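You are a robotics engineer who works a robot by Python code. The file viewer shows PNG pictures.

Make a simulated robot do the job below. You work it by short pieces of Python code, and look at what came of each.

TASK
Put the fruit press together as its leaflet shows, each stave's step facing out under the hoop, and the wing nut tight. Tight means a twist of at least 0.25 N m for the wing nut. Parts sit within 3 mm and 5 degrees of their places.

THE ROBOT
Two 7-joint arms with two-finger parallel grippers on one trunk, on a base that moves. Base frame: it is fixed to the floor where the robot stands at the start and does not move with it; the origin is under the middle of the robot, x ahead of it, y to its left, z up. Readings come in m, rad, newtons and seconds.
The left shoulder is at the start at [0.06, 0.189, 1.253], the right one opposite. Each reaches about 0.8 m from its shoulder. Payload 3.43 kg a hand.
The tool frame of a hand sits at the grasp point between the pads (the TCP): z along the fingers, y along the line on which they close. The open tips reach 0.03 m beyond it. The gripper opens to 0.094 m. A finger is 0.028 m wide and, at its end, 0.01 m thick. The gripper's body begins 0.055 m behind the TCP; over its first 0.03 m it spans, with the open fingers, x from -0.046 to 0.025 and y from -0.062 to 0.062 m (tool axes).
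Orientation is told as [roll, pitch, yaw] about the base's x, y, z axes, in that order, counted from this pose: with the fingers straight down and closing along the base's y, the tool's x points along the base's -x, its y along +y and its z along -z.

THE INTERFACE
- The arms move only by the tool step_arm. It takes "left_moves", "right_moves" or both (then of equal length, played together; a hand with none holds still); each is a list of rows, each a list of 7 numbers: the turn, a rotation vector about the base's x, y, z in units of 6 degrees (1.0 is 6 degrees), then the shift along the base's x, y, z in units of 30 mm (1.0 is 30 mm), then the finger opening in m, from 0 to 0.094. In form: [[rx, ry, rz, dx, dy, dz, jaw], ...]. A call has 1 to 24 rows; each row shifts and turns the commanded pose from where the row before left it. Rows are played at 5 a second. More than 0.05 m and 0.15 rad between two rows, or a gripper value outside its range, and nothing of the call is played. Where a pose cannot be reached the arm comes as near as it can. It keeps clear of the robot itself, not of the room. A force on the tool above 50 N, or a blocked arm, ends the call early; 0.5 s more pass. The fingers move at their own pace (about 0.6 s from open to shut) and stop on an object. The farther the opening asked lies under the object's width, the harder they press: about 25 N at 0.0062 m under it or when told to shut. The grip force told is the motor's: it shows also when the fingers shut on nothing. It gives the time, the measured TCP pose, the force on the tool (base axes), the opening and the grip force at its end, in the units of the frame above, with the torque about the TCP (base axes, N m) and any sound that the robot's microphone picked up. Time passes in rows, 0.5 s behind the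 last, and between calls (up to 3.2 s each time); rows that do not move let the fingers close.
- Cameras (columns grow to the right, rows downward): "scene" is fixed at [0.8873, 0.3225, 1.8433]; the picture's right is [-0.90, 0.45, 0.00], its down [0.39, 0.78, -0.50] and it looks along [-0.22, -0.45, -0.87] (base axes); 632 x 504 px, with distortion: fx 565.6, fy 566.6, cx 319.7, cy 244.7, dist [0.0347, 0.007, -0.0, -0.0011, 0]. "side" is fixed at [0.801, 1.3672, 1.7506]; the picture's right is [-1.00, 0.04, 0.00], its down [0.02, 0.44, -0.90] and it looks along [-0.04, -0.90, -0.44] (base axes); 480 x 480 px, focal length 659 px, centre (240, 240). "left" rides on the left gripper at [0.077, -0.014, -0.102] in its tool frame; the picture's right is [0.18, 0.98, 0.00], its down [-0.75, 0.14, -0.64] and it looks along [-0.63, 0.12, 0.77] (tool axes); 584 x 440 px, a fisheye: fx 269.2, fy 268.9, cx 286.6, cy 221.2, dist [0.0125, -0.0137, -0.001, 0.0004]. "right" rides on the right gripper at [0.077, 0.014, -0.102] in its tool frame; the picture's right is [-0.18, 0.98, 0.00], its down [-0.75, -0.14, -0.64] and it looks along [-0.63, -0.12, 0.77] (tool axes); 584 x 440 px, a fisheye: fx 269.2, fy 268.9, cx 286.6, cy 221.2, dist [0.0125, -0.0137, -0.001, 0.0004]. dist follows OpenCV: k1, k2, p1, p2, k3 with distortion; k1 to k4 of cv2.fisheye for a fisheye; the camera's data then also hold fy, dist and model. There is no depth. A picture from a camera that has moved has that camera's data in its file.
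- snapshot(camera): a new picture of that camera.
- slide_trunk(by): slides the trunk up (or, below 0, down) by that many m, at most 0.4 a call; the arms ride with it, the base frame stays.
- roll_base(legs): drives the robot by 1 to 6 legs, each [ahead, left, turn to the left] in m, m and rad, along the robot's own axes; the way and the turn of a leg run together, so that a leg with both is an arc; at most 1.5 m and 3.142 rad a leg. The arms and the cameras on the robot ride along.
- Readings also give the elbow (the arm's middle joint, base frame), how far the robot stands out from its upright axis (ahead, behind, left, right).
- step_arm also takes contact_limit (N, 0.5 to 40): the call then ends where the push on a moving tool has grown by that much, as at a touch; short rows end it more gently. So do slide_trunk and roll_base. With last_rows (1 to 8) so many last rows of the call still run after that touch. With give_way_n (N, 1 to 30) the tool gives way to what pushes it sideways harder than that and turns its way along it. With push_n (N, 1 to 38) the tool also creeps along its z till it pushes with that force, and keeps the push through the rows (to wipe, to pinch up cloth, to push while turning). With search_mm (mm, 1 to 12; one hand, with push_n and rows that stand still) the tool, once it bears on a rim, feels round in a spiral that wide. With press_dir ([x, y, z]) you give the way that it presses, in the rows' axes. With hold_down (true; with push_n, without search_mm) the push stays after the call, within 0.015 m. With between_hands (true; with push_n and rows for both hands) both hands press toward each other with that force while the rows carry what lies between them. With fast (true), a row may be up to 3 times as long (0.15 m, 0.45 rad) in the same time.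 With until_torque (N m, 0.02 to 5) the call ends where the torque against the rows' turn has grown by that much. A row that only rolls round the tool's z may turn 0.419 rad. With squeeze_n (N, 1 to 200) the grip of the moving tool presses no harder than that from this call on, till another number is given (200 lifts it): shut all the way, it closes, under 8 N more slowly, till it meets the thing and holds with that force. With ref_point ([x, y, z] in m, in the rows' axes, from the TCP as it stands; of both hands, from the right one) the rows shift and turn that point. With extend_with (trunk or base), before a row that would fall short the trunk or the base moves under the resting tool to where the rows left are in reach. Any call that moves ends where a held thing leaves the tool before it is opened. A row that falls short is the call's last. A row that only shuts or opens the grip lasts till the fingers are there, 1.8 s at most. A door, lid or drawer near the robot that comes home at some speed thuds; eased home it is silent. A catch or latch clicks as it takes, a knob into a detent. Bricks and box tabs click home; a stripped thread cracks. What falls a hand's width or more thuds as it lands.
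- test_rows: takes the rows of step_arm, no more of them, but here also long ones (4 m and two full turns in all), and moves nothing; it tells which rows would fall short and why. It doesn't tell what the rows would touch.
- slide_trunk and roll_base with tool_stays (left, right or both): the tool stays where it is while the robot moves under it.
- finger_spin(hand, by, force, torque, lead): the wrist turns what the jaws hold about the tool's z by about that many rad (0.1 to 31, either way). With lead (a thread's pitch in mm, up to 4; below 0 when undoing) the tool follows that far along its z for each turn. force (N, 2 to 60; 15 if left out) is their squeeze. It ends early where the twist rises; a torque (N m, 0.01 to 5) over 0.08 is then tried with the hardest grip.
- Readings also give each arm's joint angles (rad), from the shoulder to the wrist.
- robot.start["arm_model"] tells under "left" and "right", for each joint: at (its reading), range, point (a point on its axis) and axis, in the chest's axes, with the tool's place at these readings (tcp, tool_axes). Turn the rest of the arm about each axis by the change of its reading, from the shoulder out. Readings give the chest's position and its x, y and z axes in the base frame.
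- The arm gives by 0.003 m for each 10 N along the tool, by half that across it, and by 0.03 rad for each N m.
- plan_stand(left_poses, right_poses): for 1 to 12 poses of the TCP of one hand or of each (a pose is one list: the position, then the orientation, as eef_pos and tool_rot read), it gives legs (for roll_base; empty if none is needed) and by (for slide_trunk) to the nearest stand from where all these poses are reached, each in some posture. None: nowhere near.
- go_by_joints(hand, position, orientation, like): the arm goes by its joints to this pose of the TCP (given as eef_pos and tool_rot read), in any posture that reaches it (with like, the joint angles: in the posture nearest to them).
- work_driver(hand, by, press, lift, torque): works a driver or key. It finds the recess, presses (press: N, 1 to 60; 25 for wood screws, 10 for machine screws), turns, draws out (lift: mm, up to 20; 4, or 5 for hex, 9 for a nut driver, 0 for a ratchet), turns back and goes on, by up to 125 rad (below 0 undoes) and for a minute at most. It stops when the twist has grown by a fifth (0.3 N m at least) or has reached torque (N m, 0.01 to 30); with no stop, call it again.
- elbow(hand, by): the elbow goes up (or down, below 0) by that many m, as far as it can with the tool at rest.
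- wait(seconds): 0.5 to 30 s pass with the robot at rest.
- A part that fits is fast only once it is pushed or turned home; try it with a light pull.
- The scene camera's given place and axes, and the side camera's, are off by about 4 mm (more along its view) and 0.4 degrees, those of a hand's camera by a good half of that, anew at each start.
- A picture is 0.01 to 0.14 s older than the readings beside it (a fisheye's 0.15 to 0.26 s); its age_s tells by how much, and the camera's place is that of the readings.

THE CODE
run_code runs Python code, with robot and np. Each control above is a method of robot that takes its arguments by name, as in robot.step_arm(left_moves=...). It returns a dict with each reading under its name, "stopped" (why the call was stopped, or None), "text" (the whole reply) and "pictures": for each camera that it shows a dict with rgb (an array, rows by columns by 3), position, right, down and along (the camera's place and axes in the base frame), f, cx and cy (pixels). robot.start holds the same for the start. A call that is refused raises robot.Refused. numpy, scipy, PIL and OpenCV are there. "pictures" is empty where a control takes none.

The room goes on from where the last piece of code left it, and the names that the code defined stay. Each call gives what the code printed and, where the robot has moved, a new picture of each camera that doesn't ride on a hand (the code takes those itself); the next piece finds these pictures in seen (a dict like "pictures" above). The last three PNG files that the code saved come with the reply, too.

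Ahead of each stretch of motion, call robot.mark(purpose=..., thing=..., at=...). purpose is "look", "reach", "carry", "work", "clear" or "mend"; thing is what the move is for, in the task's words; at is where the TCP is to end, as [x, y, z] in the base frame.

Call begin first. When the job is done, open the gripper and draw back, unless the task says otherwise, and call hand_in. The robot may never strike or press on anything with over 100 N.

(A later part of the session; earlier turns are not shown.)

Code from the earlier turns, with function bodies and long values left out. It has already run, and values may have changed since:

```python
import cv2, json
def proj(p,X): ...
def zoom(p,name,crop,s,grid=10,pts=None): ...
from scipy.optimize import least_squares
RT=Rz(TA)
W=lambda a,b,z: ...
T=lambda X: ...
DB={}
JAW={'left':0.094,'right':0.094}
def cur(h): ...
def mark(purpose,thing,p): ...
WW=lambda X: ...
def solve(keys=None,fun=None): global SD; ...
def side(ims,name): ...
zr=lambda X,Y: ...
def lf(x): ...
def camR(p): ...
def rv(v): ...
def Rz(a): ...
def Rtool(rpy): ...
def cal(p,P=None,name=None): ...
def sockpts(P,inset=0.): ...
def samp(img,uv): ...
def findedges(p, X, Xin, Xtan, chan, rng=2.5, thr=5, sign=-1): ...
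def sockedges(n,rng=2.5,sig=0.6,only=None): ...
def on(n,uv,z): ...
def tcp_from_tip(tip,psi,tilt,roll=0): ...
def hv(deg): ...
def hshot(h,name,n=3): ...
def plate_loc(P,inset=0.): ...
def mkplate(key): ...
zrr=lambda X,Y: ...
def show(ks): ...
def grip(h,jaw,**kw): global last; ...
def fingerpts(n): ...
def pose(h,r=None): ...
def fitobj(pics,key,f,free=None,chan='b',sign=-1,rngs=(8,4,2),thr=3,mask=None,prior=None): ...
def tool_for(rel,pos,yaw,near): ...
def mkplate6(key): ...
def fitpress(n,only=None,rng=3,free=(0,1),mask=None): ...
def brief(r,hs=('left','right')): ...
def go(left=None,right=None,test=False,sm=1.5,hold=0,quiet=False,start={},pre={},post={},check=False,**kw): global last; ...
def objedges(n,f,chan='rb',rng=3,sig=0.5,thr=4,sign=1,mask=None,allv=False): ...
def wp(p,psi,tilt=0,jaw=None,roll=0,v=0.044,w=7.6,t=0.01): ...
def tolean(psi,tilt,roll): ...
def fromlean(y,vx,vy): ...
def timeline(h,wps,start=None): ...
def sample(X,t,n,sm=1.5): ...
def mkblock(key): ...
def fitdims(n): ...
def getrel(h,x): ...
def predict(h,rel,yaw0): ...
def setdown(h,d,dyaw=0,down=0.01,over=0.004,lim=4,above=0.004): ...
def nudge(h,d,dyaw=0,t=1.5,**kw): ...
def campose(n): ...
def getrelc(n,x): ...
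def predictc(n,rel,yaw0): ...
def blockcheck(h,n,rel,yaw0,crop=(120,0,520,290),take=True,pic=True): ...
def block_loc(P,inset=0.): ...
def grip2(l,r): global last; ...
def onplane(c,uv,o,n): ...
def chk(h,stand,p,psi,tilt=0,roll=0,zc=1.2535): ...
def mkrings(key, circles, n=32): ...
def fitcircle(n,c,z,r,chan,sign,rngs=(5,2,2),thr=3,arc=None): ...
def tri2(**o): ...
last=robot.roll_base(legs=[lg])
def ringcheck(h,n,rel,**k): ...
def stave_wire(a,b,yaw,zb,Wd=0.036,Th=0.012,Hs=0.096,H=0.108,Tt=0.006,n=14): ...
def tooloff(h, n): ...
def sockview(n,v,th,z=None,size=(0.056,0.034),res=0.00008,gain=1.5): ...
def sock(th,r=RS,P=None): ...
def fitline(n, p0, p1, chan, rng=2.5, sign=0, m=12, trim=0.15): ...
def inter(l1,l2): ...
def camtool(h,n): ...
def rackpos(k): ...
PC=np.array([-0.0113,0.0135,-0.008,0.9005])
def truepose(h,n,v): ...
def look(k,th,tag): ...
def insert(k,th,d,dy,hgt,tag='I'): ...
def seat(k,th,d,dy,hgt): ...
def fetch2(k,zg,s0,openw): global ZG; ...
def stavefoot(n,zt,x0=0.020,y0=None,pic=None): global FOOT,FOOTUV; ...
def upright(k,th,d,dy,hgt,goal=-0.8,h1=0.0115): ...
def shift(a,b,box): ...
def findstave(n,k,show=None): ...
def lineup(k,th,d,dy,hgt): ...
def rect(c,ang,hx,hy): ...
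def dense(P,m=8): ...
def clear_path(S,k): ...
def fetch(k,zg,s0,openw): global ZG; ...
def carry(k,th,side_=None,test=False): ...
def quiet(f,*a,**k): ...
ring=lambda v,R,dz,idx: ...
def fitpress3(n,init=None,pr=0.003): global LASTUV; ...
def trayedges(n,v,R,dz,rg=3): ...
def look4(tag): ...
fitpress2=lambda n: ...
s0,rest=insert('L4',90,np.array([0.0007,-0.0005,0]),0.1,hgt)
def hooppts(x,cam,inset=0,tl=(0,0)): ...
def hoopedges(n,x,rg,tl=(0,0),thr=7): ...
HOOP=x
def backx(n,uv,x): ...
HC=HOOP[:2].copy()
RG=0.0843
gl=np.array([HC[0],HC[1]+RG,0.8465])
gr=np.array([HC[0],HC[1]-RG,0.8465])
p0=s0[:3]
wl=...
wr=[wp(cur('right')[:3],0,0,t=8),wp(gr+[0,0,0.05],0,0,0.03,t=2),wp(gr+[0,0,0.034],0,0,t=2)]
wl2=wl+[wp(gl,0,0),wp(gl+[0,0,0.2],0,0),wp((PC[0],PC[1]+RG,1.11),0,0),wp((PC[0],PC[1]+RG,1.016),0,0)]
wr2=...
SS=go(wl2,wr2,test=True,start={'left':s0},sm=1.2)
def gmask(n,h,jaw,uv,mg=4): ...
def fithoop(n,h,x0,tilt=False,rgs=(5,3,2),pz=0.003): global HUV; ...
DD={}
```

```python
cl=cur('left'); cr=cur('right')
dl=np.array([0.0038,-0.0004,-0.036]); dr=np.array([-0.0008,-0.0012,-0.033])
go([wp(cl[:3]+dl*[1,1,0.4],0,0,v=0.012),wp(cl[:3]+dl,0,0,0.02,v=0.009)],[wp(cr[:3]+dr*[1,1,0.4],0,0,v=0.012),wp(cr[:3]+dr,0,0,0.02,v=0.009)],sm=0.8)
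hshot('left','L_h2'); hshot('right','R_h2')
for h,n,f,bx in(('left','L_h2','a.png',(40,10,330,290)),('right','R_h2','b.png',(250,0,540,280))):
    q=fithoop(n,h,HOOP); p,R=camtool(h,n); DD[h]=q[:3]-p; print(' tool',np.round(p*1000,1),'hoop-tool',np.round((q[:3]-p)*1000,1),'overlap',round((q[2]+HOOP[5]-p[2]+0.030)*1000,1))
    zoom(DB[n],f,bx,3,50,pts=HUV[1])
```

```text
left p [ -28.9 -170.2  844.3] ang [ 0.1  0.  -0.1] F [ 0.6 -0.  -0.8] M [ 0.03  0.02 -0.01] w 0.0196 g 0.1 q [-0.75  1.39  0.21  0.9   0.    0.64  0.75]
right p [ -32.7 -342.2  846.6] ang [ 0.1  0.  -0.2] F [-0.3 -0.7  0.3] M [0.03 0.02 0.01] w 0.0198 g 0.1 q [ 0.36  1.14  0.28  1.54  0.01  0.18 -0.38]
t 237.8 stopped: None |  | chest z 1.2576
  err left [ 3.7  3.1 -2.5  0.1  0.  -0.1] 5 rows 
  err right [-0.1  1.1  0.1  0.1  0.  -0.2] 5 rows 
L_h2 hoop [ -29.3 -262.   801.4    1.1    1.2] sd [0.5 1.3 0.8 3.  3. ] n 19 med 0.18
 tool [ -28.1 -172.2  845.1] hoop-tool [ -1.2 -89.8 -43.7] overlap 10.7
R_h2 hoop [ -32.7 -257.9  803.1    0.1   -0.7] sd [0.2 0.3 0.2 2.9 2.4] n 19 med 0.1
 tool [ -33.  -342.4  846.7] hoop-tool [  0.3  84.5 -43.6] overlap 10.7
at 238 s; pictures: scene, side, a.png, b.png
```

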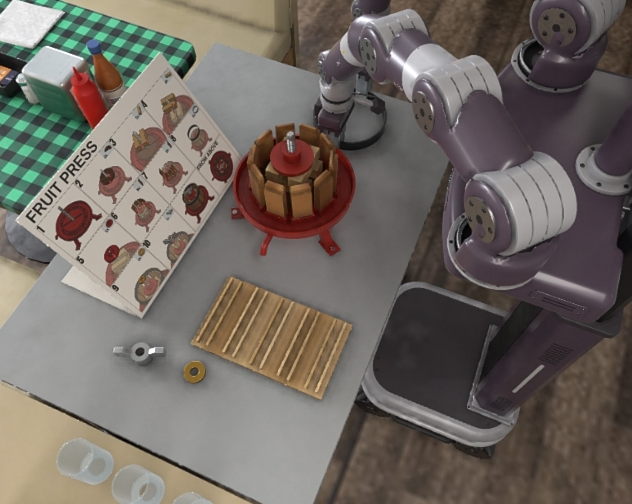

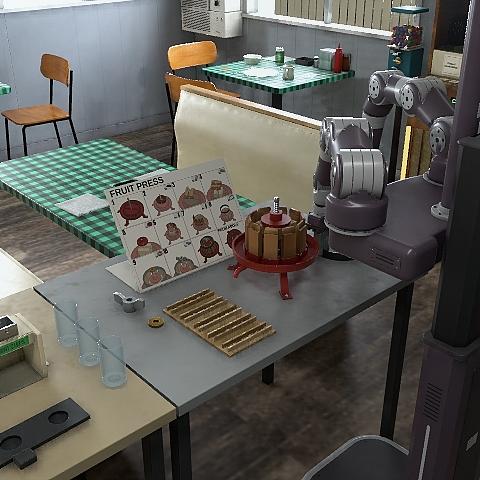

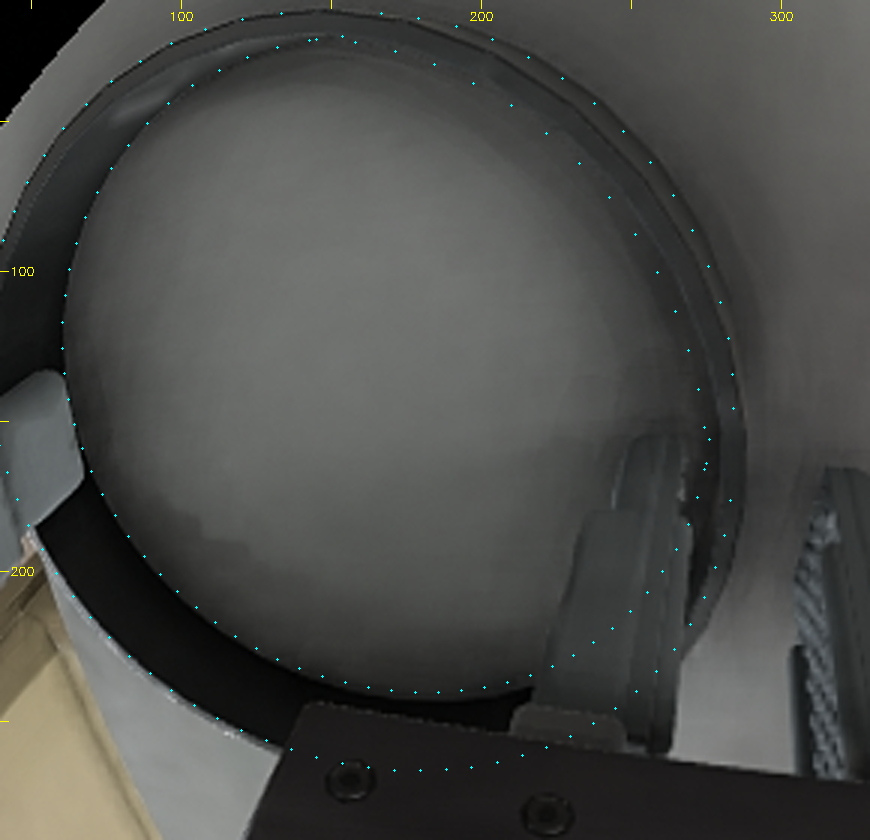

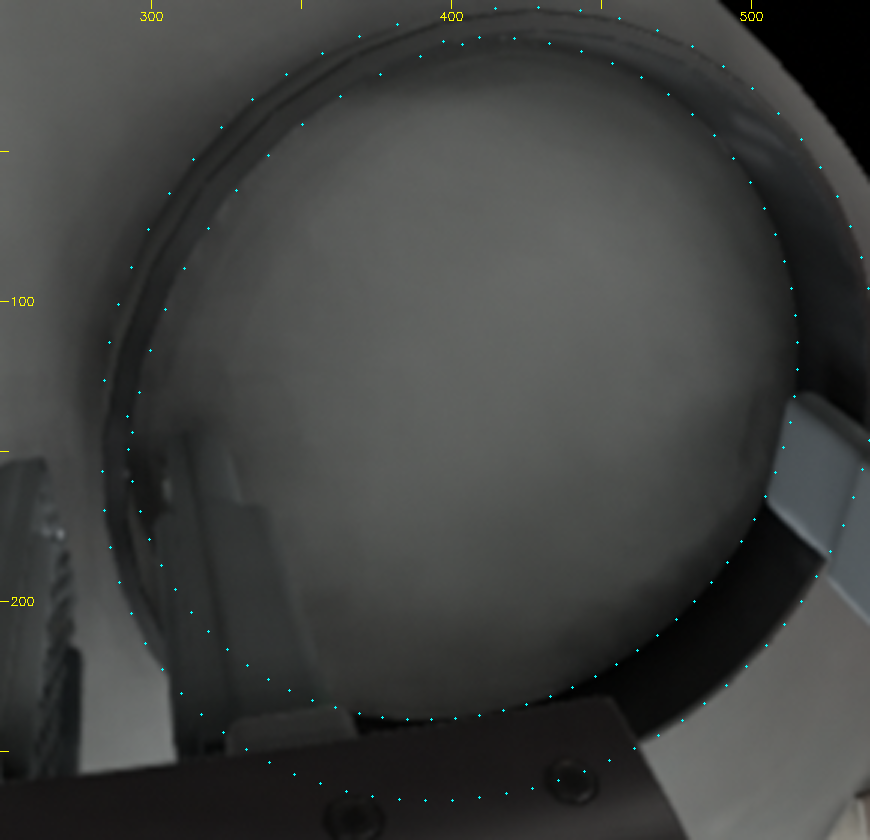

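```python
cl=cur('left'); cr=cur('right')
go([wp(cl[:3]+[-0.002,-0.003,0.001],0,0,0.013,t=1.2)],[wp(cr[:3]+[0,0,0.0003],0,0,0.013,t=1.2)],sm=0.6,post={'left':0.0,'right':0.0})
hshot('left','L_h3'); hshot('right','R_h3')
zoom(DB['L_h3'],'a.png',(30,0,350,290),3,50); zoom(DB['R_h3'],'b.png',(240,0,560,280),3,50)
```

```text
left p [ -29.7 -174.2  844.7] ang [-0.   0.   0.3] F [-1.3 -4.   0. ] M [0.04 0.   0.19] w 0.0044 g 25.0 q [-0.76  1.39  0.21  0.9   0.01  0.64  0.75]
right p [ -32.1 -342.1  847.1] ang [-0.4  0.1  0.2] F [1.8 2.1 0.8] M [ 0.08 -0.09 -0.3 ] w 0.0043 g 24.8 q [ 0.36  1.14  0.28  1.54 -0.01  0.18 -0.34]
t 239.1 stopped: None |  | chest z 1.2576
  err left [ 1.2 -1.  -0.6 -0.   0.   0.3] 2 rows 
  err right [ 0.6  0.1  0.2 -0.4  0.1  0.2] 2 rows
at 239 s; pictures: scene, side, a.png, b.png
```

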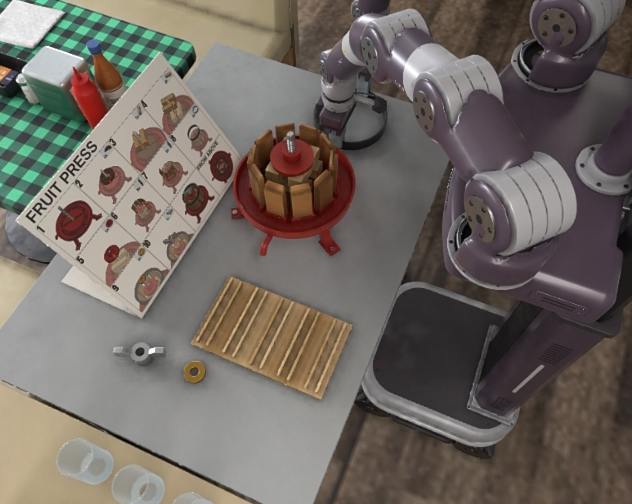

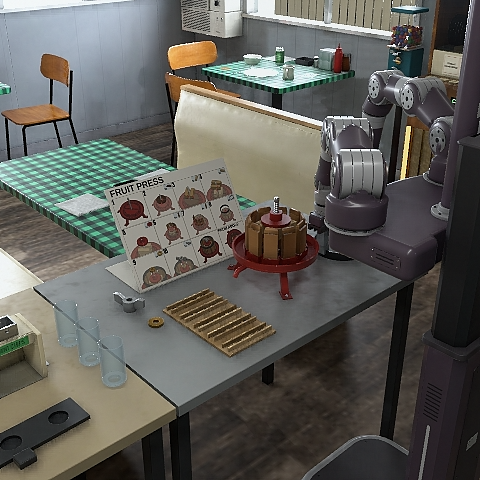

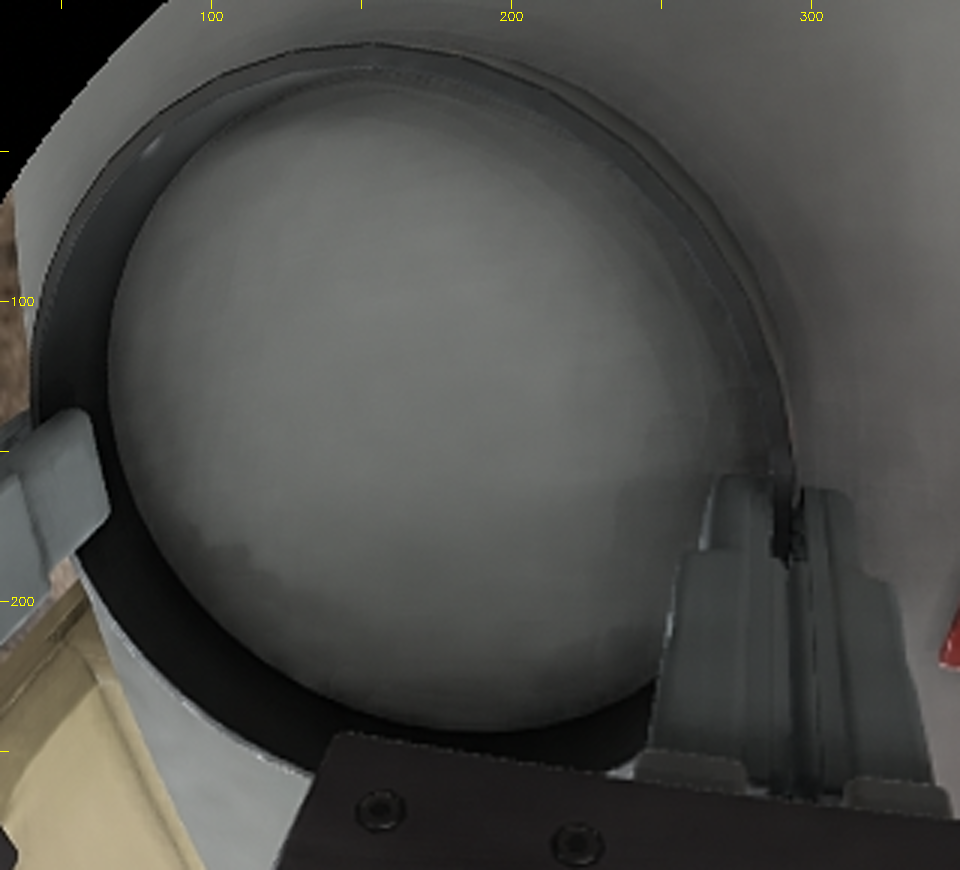

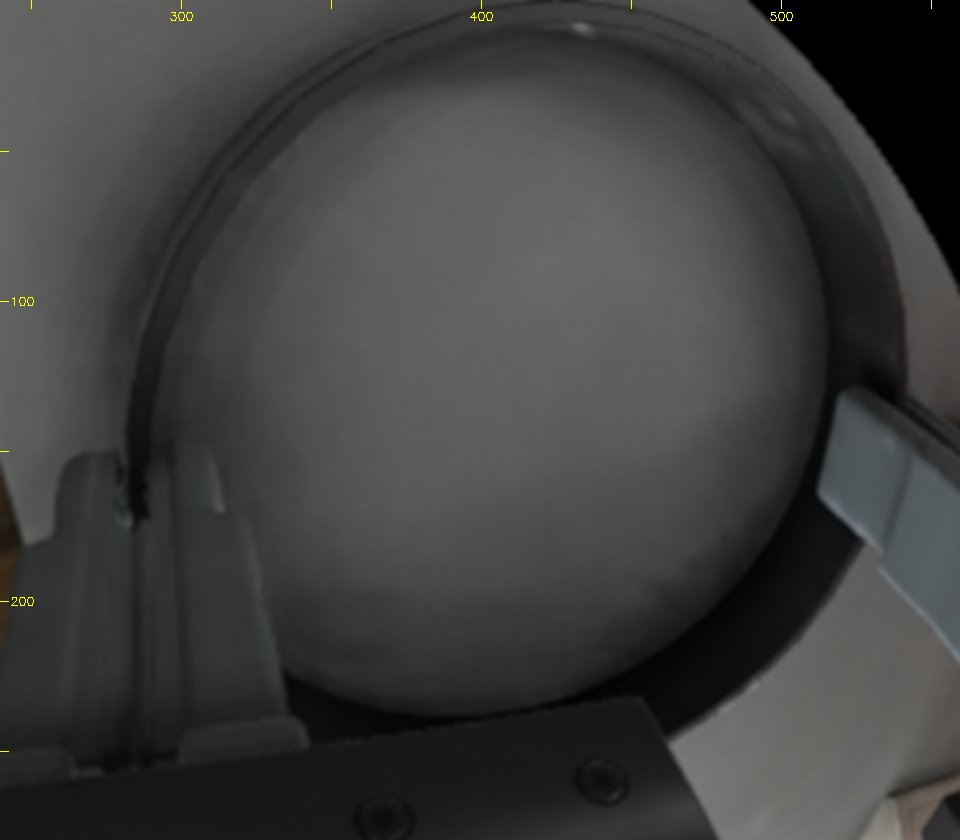

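```python
def both(dws,sm=1.2,test=False,dl=(0,0,0),dr=(0,0,0),**kw):
    # the same shift for both hands; dws: list of (shift, speed per row)
    global last
    X=np.array([np.zeros(3)]+[np.array(d,float) for d,v in dws]); t=np.r_[0,np.cumsum([max(np.linalg.norm(X[i+1]-X[i])/dws[i][1],0.3) for i in range(len(dws))])]
    n=min(int(np.ceil(t[-1]+sm)),24); tt=t/t[-1]*(n-sm)
    S=np.array([[np.interp(np.linspace(k-sm,k,31),tt,X[:,j]).mean() for j in range(3)] for k in range(n+1)]); D=np.diff(S,axis=0)
    ramp=np.zeros(n); m=min(n,2); ramp[:m]=1/m
    rows={h:[[0,0,0,*(RT@(d+np.array(e)*r)/0.03),JAW[h]] for d,r in zip(D,ramp)] for h,e in(('left',dl),('right',dr))}
    if test: print(n,robot.test_rows(left_moves=rows['left'],right_moves=rows['right'])['text']); return S
    last=robot.step_arm(left_moves=rows['left'],right_moves=rows['right'],**kw); brief(last,['left','right']); return S
print(W(1,0,0)-W(0,0,0),RT@np.array([1,0,0]))
hc=(cur('left')[:2]+cur('right')[:2])/2; dd=PC[:2]-hc; print(hc,dd)
path=[((0,0,0.02),0.012),((0.002,0.005,0.10),0.026),((0.006,0.05,0.20),0.026),((0.011,0.125,0.262),0.026),((dd[0],dd[1]-0.04,0.266),0.026),((dd[0],dd[1],0.245),0.02),((dd[0],dd[1],0.198),0.018)]
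S=both(path,test=True); print(np.round(S+[hc[0],hc[1],0.802],3))
```

```text
[ 0.6475 -0.7621  0.    ] [ 0.6475 -0.7621  0.    ]
[-0.0309 -0.2581] [0.0196 0.2716]
23 every row is in reach
[[-0.031 -0.258  0.802]
 [-0.031 -0.258  0.807]
 [-0.031 -0.258  0.819]
 [-0.03  -0.257  0.841]
 [-0.03  -0.255  0.867]
 [-0.029 -0.254  0.892]
 [-0.028 -0.246  0.917]
 [-0.027 -0.236  0.94 ]
 [-0.026 -0.225  0.964]
 [-0.025 -0.215  0.988]
 [-0.024 -0.2    1.008]
 [-0.023 -0.18   1.025]
 [-0.022 -0.161  1.041]
 [-0.02  -0.14   1.057]
 [-0.019 -0.117  1.065]
 [-0.017 -0.091  1.066]
 [-0.014 -0.065  1.067]
 [-0.012 -0.04   1.067]
 [-0.011 -0.018  1.063]
 [-0.011 -0.     1.054]
 [-0.011  0.012  1.042]
 [-0.011  0.013  1.025]
 [-0.011  0.013  1.008]
 [-0.011  0.013  1.   ]]
at 239 s; pictures: scene, side
```

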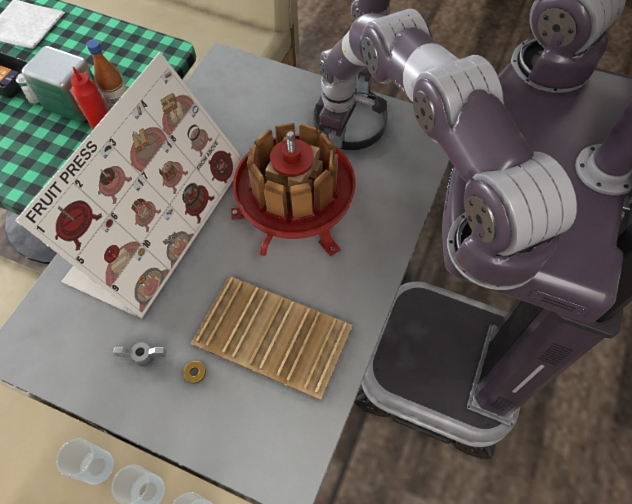

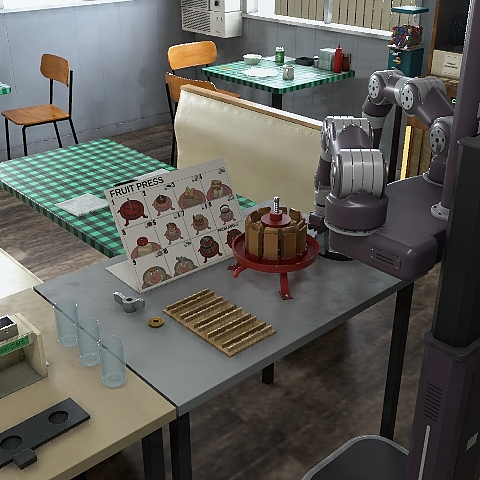

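```python
mark('carry','hoop',(PC[0],PC[1]+RG,1.016))
S=both([((0,0,0.01),0.008),((0,0,0.04),0.018)],dl=(0,-0.0004,0),dr=(0,0.0004,0))
hshot('left','L_h4'); hshot('right','R_h4')
side([DB['L_h3']['rgb'][:290,20:350],DB['L_h4']['rgb'][:290,20:350]],'a.png'); side([DB['R_h3']['rgb'][:290,240:570],DB['R_h4']['rgb'][:290,240:570]],'b.png')
for h,n in(('left','L_h4'),('right','R_h4')):
    x0=HOOP.copy(); x0[2]+=0.04; q=fithoop(n,h,x0,True); p,R=camtool(h,n); print('  hoop-tool',np.round((q[:3]-p)*1000,1))
```

```text
left p [ -29.1 -174.3  884.4] ang [0.2 0.1 0. ] F [-0.2 -0.7 -2.8] M [ 0.01 -0.02  0.15] w 0.0043 g 25.0 q [-0.76  1.26  0.24  1.    0.    0.65  0.76]
right p [ -33.1 -342.8  886.1] ang [-0.6  0.1 -0.1] F [ 0.8  0.2 -1.2] M [ 0.06  0.03 -0.29] w 0.004 g 24.8 q [ 0.36  1.02  0.28  1.63 -0.01  0.21 -0.34]
t 240.6 stopped: None |  | chest z 1.2584
L_h4 hoop [ -32.8 -260.1  843.5   10.7    5.9] sd [ 0.4  1.3  0.4 13.3  5. ] n 32 med 0.19
  hoop-tool [ -1.8 -83.1 -41.9]
R_h4 hoop [ -33.3 -259.1  840.5   10.4   -0.1] sd [ 0.4  1.7  1.  12.4  8.6] n 40 med 0.17
  hoop-tool [ -0.6  84.  -44.3]
at 241 s; pictures: scene, side, a.png, b.png
```

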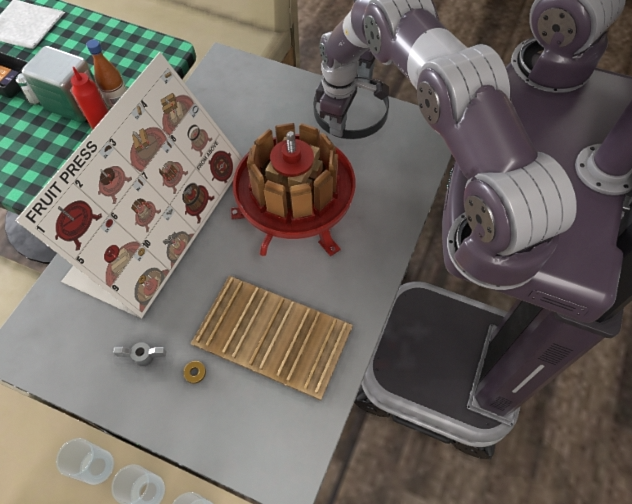

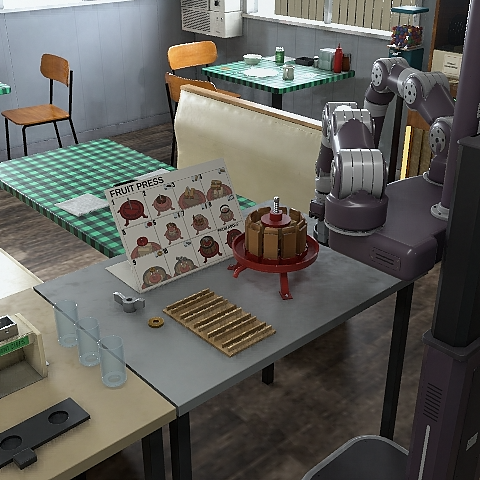

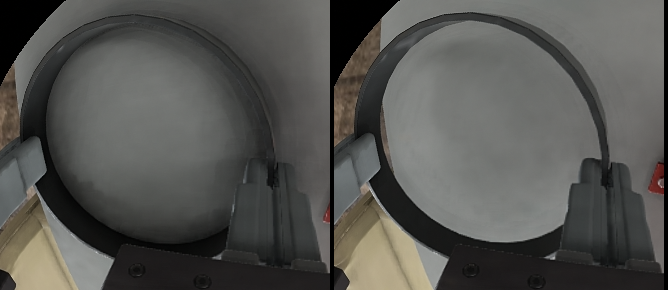

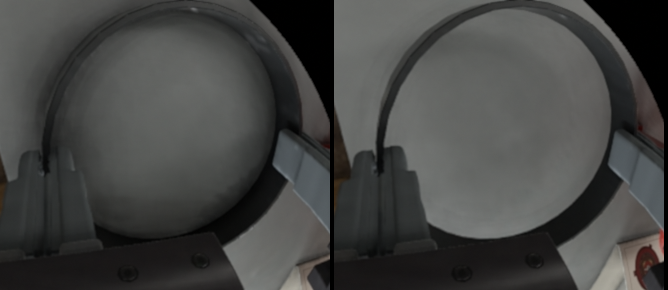

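```python
hc=(cur('left')[:2]+cur('right')[:2])/2; dd=PC[:2]-hc
path=[((0.002,0.005,0.06),0.026),((0.006,0.05,0.16),0.026),((0.011,0.125,0.223),0.026),((dd[0],dd[1]-0.04,0.227),0.026),((dd[0],dd[1],0.205),0.02),((dd[0],dd[1],0.158),0.018)]
S=both(path)
hshot('left','L_h5'); hshot('right','R_h5')
zoom(DB['L_h5'],'a.png',(20,0,350,290),3,50); zoom(DB['R_h5'],'b.png',(240,0,570,290),3,50)
```

```text
left p [ -12.3   97.9 1041.9] ang [0.2 0.1 0.1] F [-0.3 -0.4 -2.1] M [0.07 0.04 0.14] w 0.0043 g 24.7 q [-0.19  0.5   0.43  1.68  0.    0.53  0.2 ]
right p [ -11.7  -71.  1043.8] ang [-0.4  0.   0.1] F [ 0.3 -0.4 -2.3] M [ 0.04 -0.05 -0.2 ] w 0.0042 g 24.8 q [-0.34  0.65  0.2   1.75 -0.    0.54  0.35]
t 245.2 stopped: None |  | chest z 1.2582
at 245 s; pictures: scene, side, a.png, b.png
```

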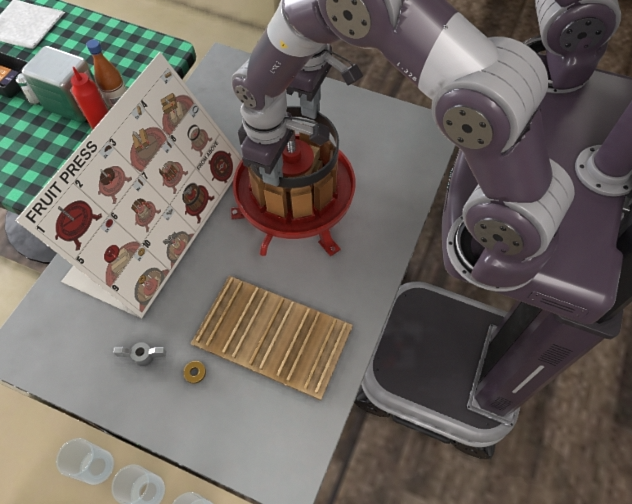

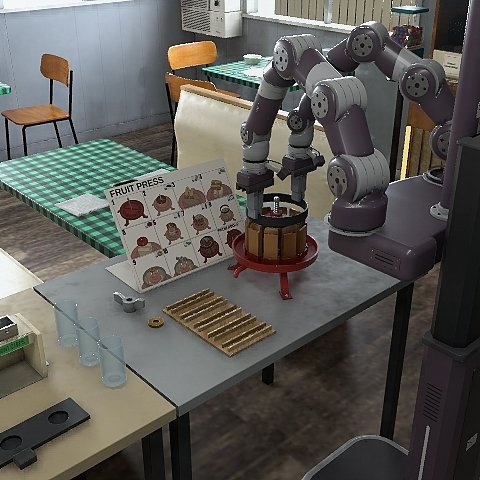

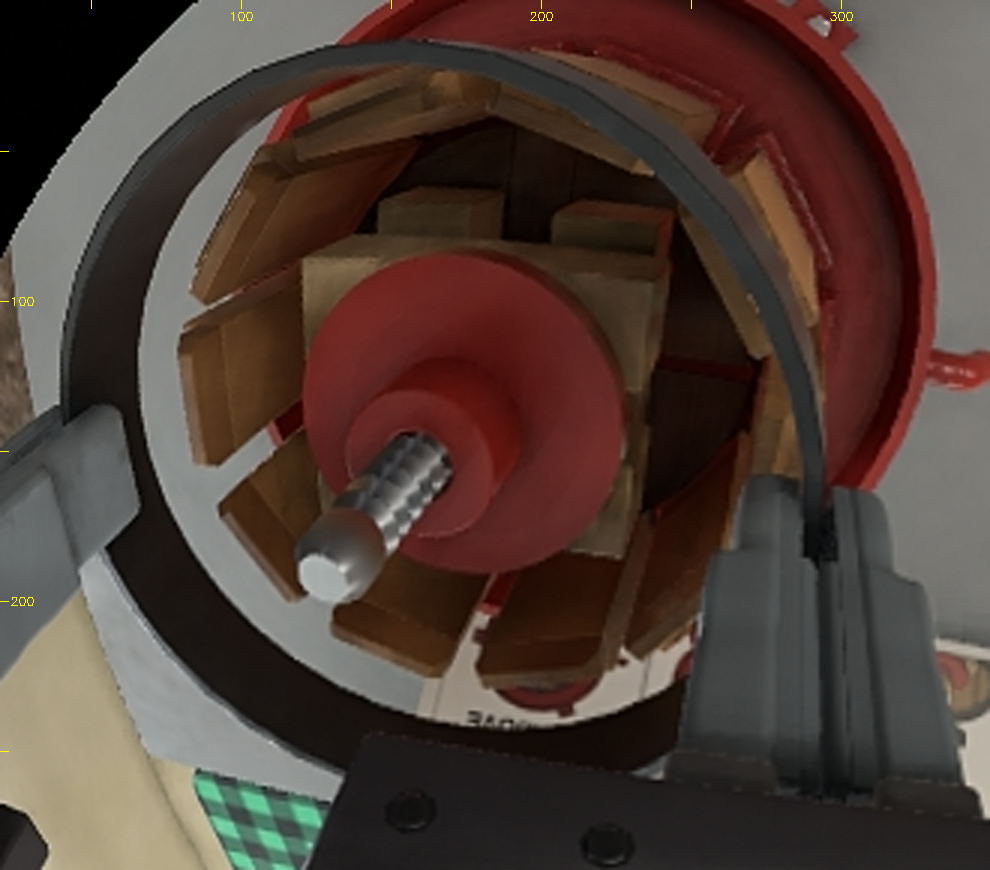

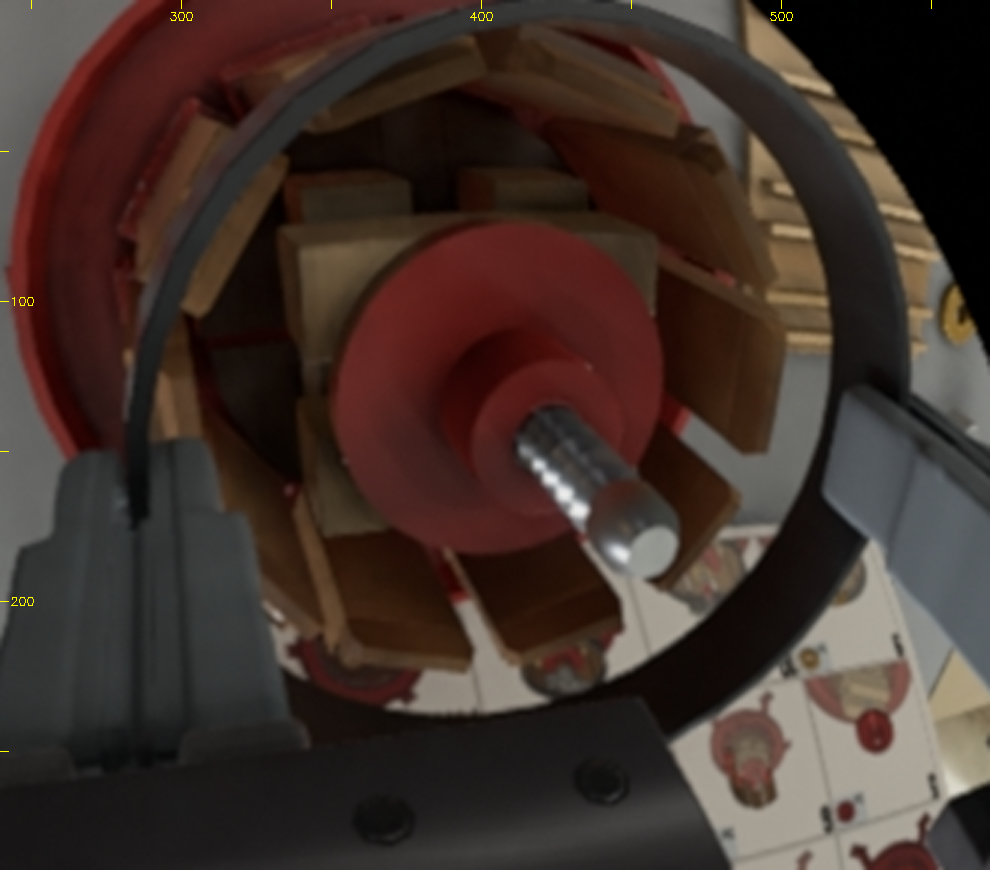

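```python
def hoopedges(n,x,rg,tl=(0,0),thr=7,sign=-1,loose=False):
    c=cal(n); cam=T(c['position']); X,vo=hooppts(x,cam,0,tl); Xin,_=hooppts(x,cam,0.001,tl); Xt=X+np.cross(Xin-X,[0,0,1.]); rgb=DB[n]['rgb'].astype(float)
    ok,uv,nr=findedges(c,X,Xin,Xt,rgb[...,0],rg,thr,-1)
    i=np.stack([samp(rgb[...,j],uv+nr*1.8) for j in range(3)],1); o=np.stack([samp(rgb[...,j],uv-nr*2.5) for j in range(3)],1)
    ok&=(np.ptp(i,axis=1)<22)&(i.mean(1)<85)&(o[:,0]>i[:,0]+18)
    idx=np.where(ok)[0]; return idx,uv[idx],nr[idx]
def hoopvs(tag,z0):
    out=[]
    for h,n in(('left','L_'+tag),('right','R_'+tag)):
        p,R=camtool(h,n); x0=HOOP.copy(); x0[:3]=p+([-0.0012,-0.0843,-0.0428] if h=='left' else [0,0.0843,-0.0438]); q=fithoop(n,h,x0,True,(4,2.5,2)); huv=HUV
        v=fitpress3(n,pr=0.0005); x=fitcircle(n,v,0.9815+v[3]-0.9010,0.042,'rg',1)
        print('  hoop-tool',np.round((q[:3]-p)*1000,1),'press-hoop',np.round((v[:2]-q[:2])*1000,1),'disc-hoop',np.round((x[:2]-q[:2])*1000,1),'bottom above rim',round((q[2]-v[3])*1000,1))
        out.append((q,v,x)); zoom(DB[n],'a.png' if h=='left' else 'b.png',(20,0,350,290) if h=='left' else (240,0,570,290),3,50,pts=huv[1])
    return out
o=hoopvs('h5',1.0)
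```

```text
L_h5 hoop [ -13.2   13.6 1001.1    4.4    5.1] sd [0.1 0.2 0.2 2.3 2.7] n 59 med 0.19
L_h5 press [-11.9  13.3  -8.  901.4] n 0 19 med 0.1 tray only [-0.  -0.   0.   0.2]
L_h5 circle [-11.17  13.02  41.86] z 0.9818586254836628 45 0.1
  hoop-tool [ -1.3 -83.1 -41.7] press-hoop [ 1.3 -0.3] disc-hoop [ 2.  -0.5] bottom above rim 99.8
R_h5 hoop [-14.4  15.8 999.6  -5.   -2.8] sd [0.1 0.2 0.3 3.8 2.7] n 50 med 0.2
R_h5 press [-13.6  12.8  -8.  901.5] n 3 20 med 0.08 tray only [-0.1  0.1  0.   0.1]
R_h5 circle [-13.    13.39  42.01] z 0.9820382554910332 42 0.16
  hoop-tool [ -0.7  85.9 -45. ] press-hoop [ 0.8 -3. ] disc-hoop [ 1.4 -2.4] bottom above rim 98.1
at 245 s; pictures: a.png, b.png
```

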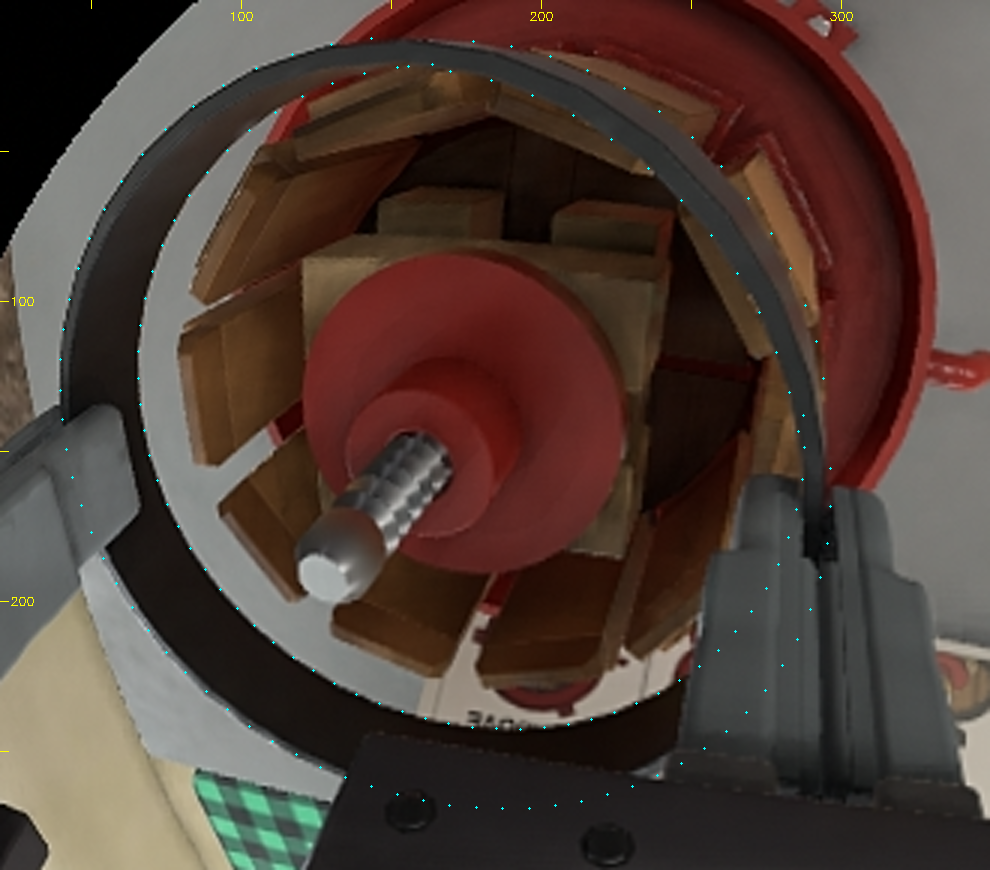

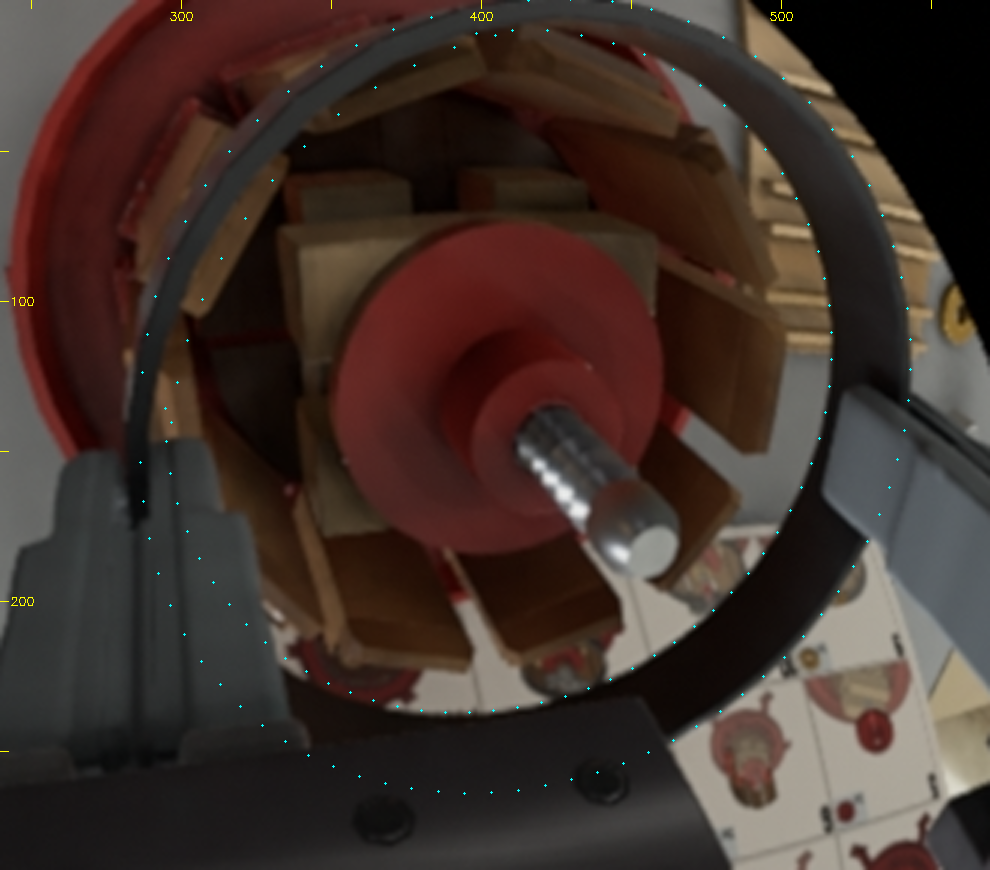

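```python
S=both([((0.0012,-0.0007,-0.005),0.005),((0.0012,-0.0007,-0.033),0.0035)],sm=0.4,contact_limit=6)
hshot('left','L_h6'); hshot('right','R_h6')
o=hoopvs('h6',0.975)
```

```text
left p [  -9.2   96.9 1015.9] ang [-0.1  0.1  0.2] F [ 0.5  0.4 -3.3] M [ 0.01 -0.03  0.18] w 0.0043 g 25.2 q [-0.2   0.57  0.45  1.64  0.    0.48  0.19]
right p [ -10.5  -72.3 1019.4] ang [-0.5 -0.1 -0. ] F [-0.1 -0.   0.2] M [ 0.04 -0.05 -0.09] w 0.0042 g 24.5 q [-0.33  0.7   0.23  1.73 -0.01  0.48  0.35]
t 247.8 stopped: stopped in row 10 (right hand): the force on the tool changed by as much as was asked; the commanded pose now lies on the row's line, as far along as the tool got |  | chest z 1.258
L_h6 hoop [-10.8  12.  973.9  18.3   0.7] sd [0.1 0.2 0.3 3.4 4.2] n 37 med 0.23
L_h6 press [-13.1  14.9  -8.  900.2] n 0 19 med 0.06 tray only [-0. -0.  0.  0.]
L_h6 circle [-12.47  14.53  41.78] z 0.9806590850465018 42 0.08
  hoop-tool [ -0.7 -84.7 -41.8] press-hoop [-2.3  3. ] disc-hoop [-1.6  2.6] bottom above rim 73.7
R_h6 hoop [-11.5  16.3 973.  -12.8  -6.8] sd [0.1 0.3 0.4 4.2 3.2] n 43 med 0.21
R_h6 press [-14.4  14.4  -8.  901.4] n 1 18 med 0.09 tray only [ 0.2 -0.1 -0.   0. ]
R_h6 circle [-13.65  14.13  41.87] z 0.9818572481629253 42 0.12
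  hoop-tool [ -0.1  87.  -45.3] press-hoop [-2.9 -1.9] disc-hoop [-2.1 -2.2] bottom above rim 71.6
at 248 s; pictures: scene, side, a.png, b.png
```

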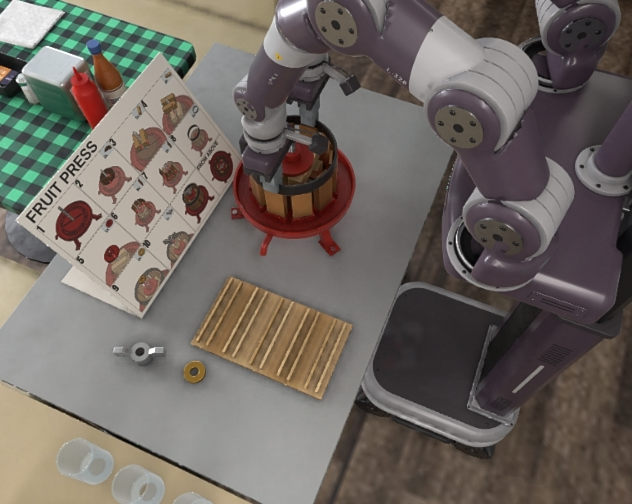

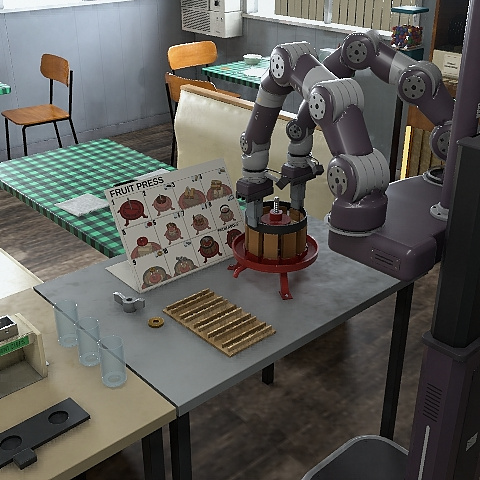

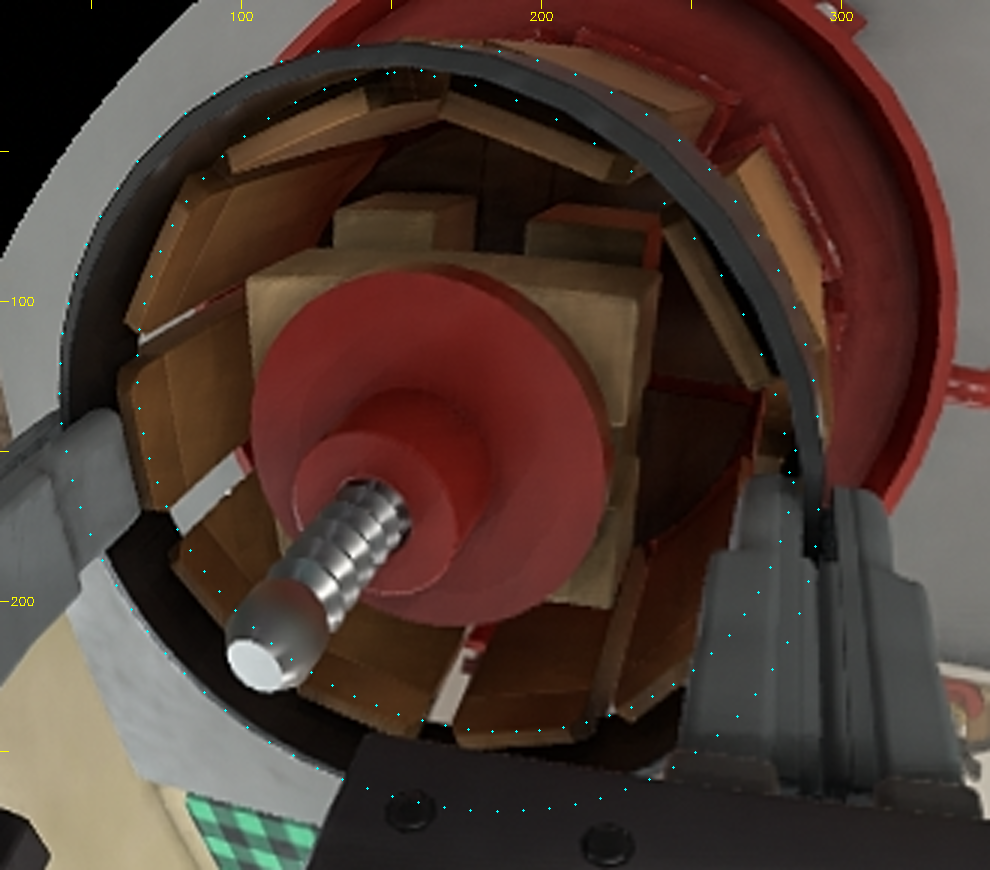

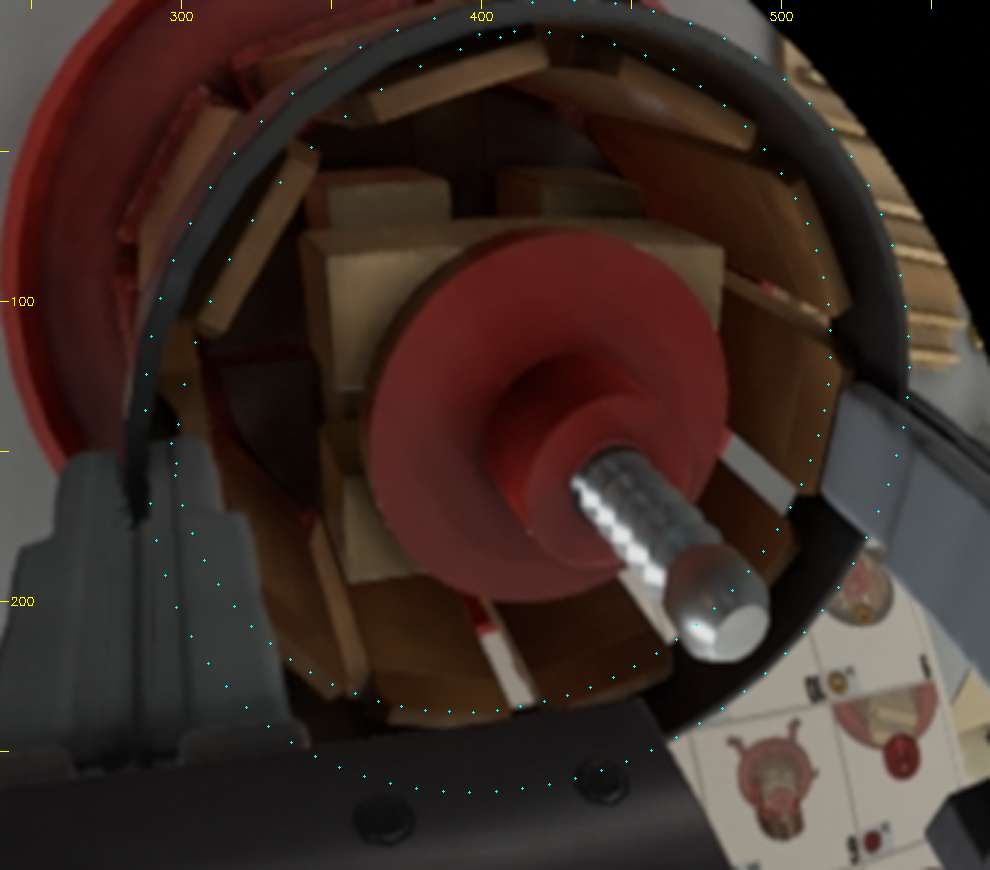

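```python
rows=lambda dz:[[0,0,0,*(RT@np.array([-0.0011,0,dz])/0.03),0.0],[0,0,0,*(RT@np.array([-0.0011,0,0])/0.03),0.0],[0]*6+[0.0],[0]*6+[0.012]]
last=robot.step_arm(left_moves=rows(0),right_moves=rows(0)); JAW['left']=JAW['right']=0.012; brief(last,['left','right']); print(last['text'][-400:])
hshot('left','L_h7'); hshot('right','R_h7')
o=hoopvs('h7',0.975)
```

```text
left p [ -11.6   96.1 1016.4] ang [-0.1  0.   0.2] F [0.4 0.5 0.4] M [0.01 0.01 0.01] w 0.0123 g 0.0 q [-0.2   0.56  0.45  1.65  0.    0.48  0.19]
right p [ -13.   -70.3 1017.2] ang [-0.   0.4  0.3] F [-0.5 -0.4 -0.5] M [-0.   -0.04 -0.01] w 0.0119 g 0.0 q [-0.34  0.7   0.23  1.73 -0.01  0.49  0.34]
t 249.5 stopped: None |  | chest z 1.2582
.4477]
left joints allow a turn about the tool's z of: [3.142, -2.793]
right joints allow a turn about the tool's z of: [2.618, -3.316]
trunk travel left (down, up): [-0.831, 0.159]
robot x, y, heading: [0.3217, 0.0139, -0.864]
stands out: [0.499, 0.245, 0.266, 0.272]
chest position: [0.3227, 0.0157, 1.2582]
chest axes: [[0.6502, -0.7598, -0.002], [0.7598, 0.6502, -0.0002], [0.0015, -0.0014, 1.0]]
L_h7 hoop [-13.7  10.8 973.8  -1.3  -2. ] sd [ 0.2  0.2  0.6 12.3  5.4] n 31 med 0.2
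L_h7 press [-12.4  14.3  -8.  897.5] n 3 18 med 0.07 tray only [-0.8 -0.9  0.   2.9]
L_h7 circle [-10.2  11.4  42.8] z 0.9779620603501045 42 0.08
  hoop-tool [ -0.9 -84.6 -42.8] press-hoop [1.4 3.5] disc-hoop [3.5 0.6] bottom above rim 76.4
R_h7 hoop [-13.8  16.6 973.8 -33.4  -8.8] sd [0.1 0.4 0.5 4.2 4.4] n 38 med 0.31
R_h7 press [-13.5  14.1  -8.  901. ] n 2 19 med 0.08 tray only [ 0.2 -0.1 -0.   0.1]
R_h7 circle [-12.67  14.29  41.92] z 0.9815216689176045 41 0.12
  hoop-tool [  0.1  86.  -43.7] press-hoop [ 0.3 -2.5] disc-hoop [ 1.1 -2.3] bottom above rim 72.8
at 250 s; pictures: scene, side, a.png, b.png
```

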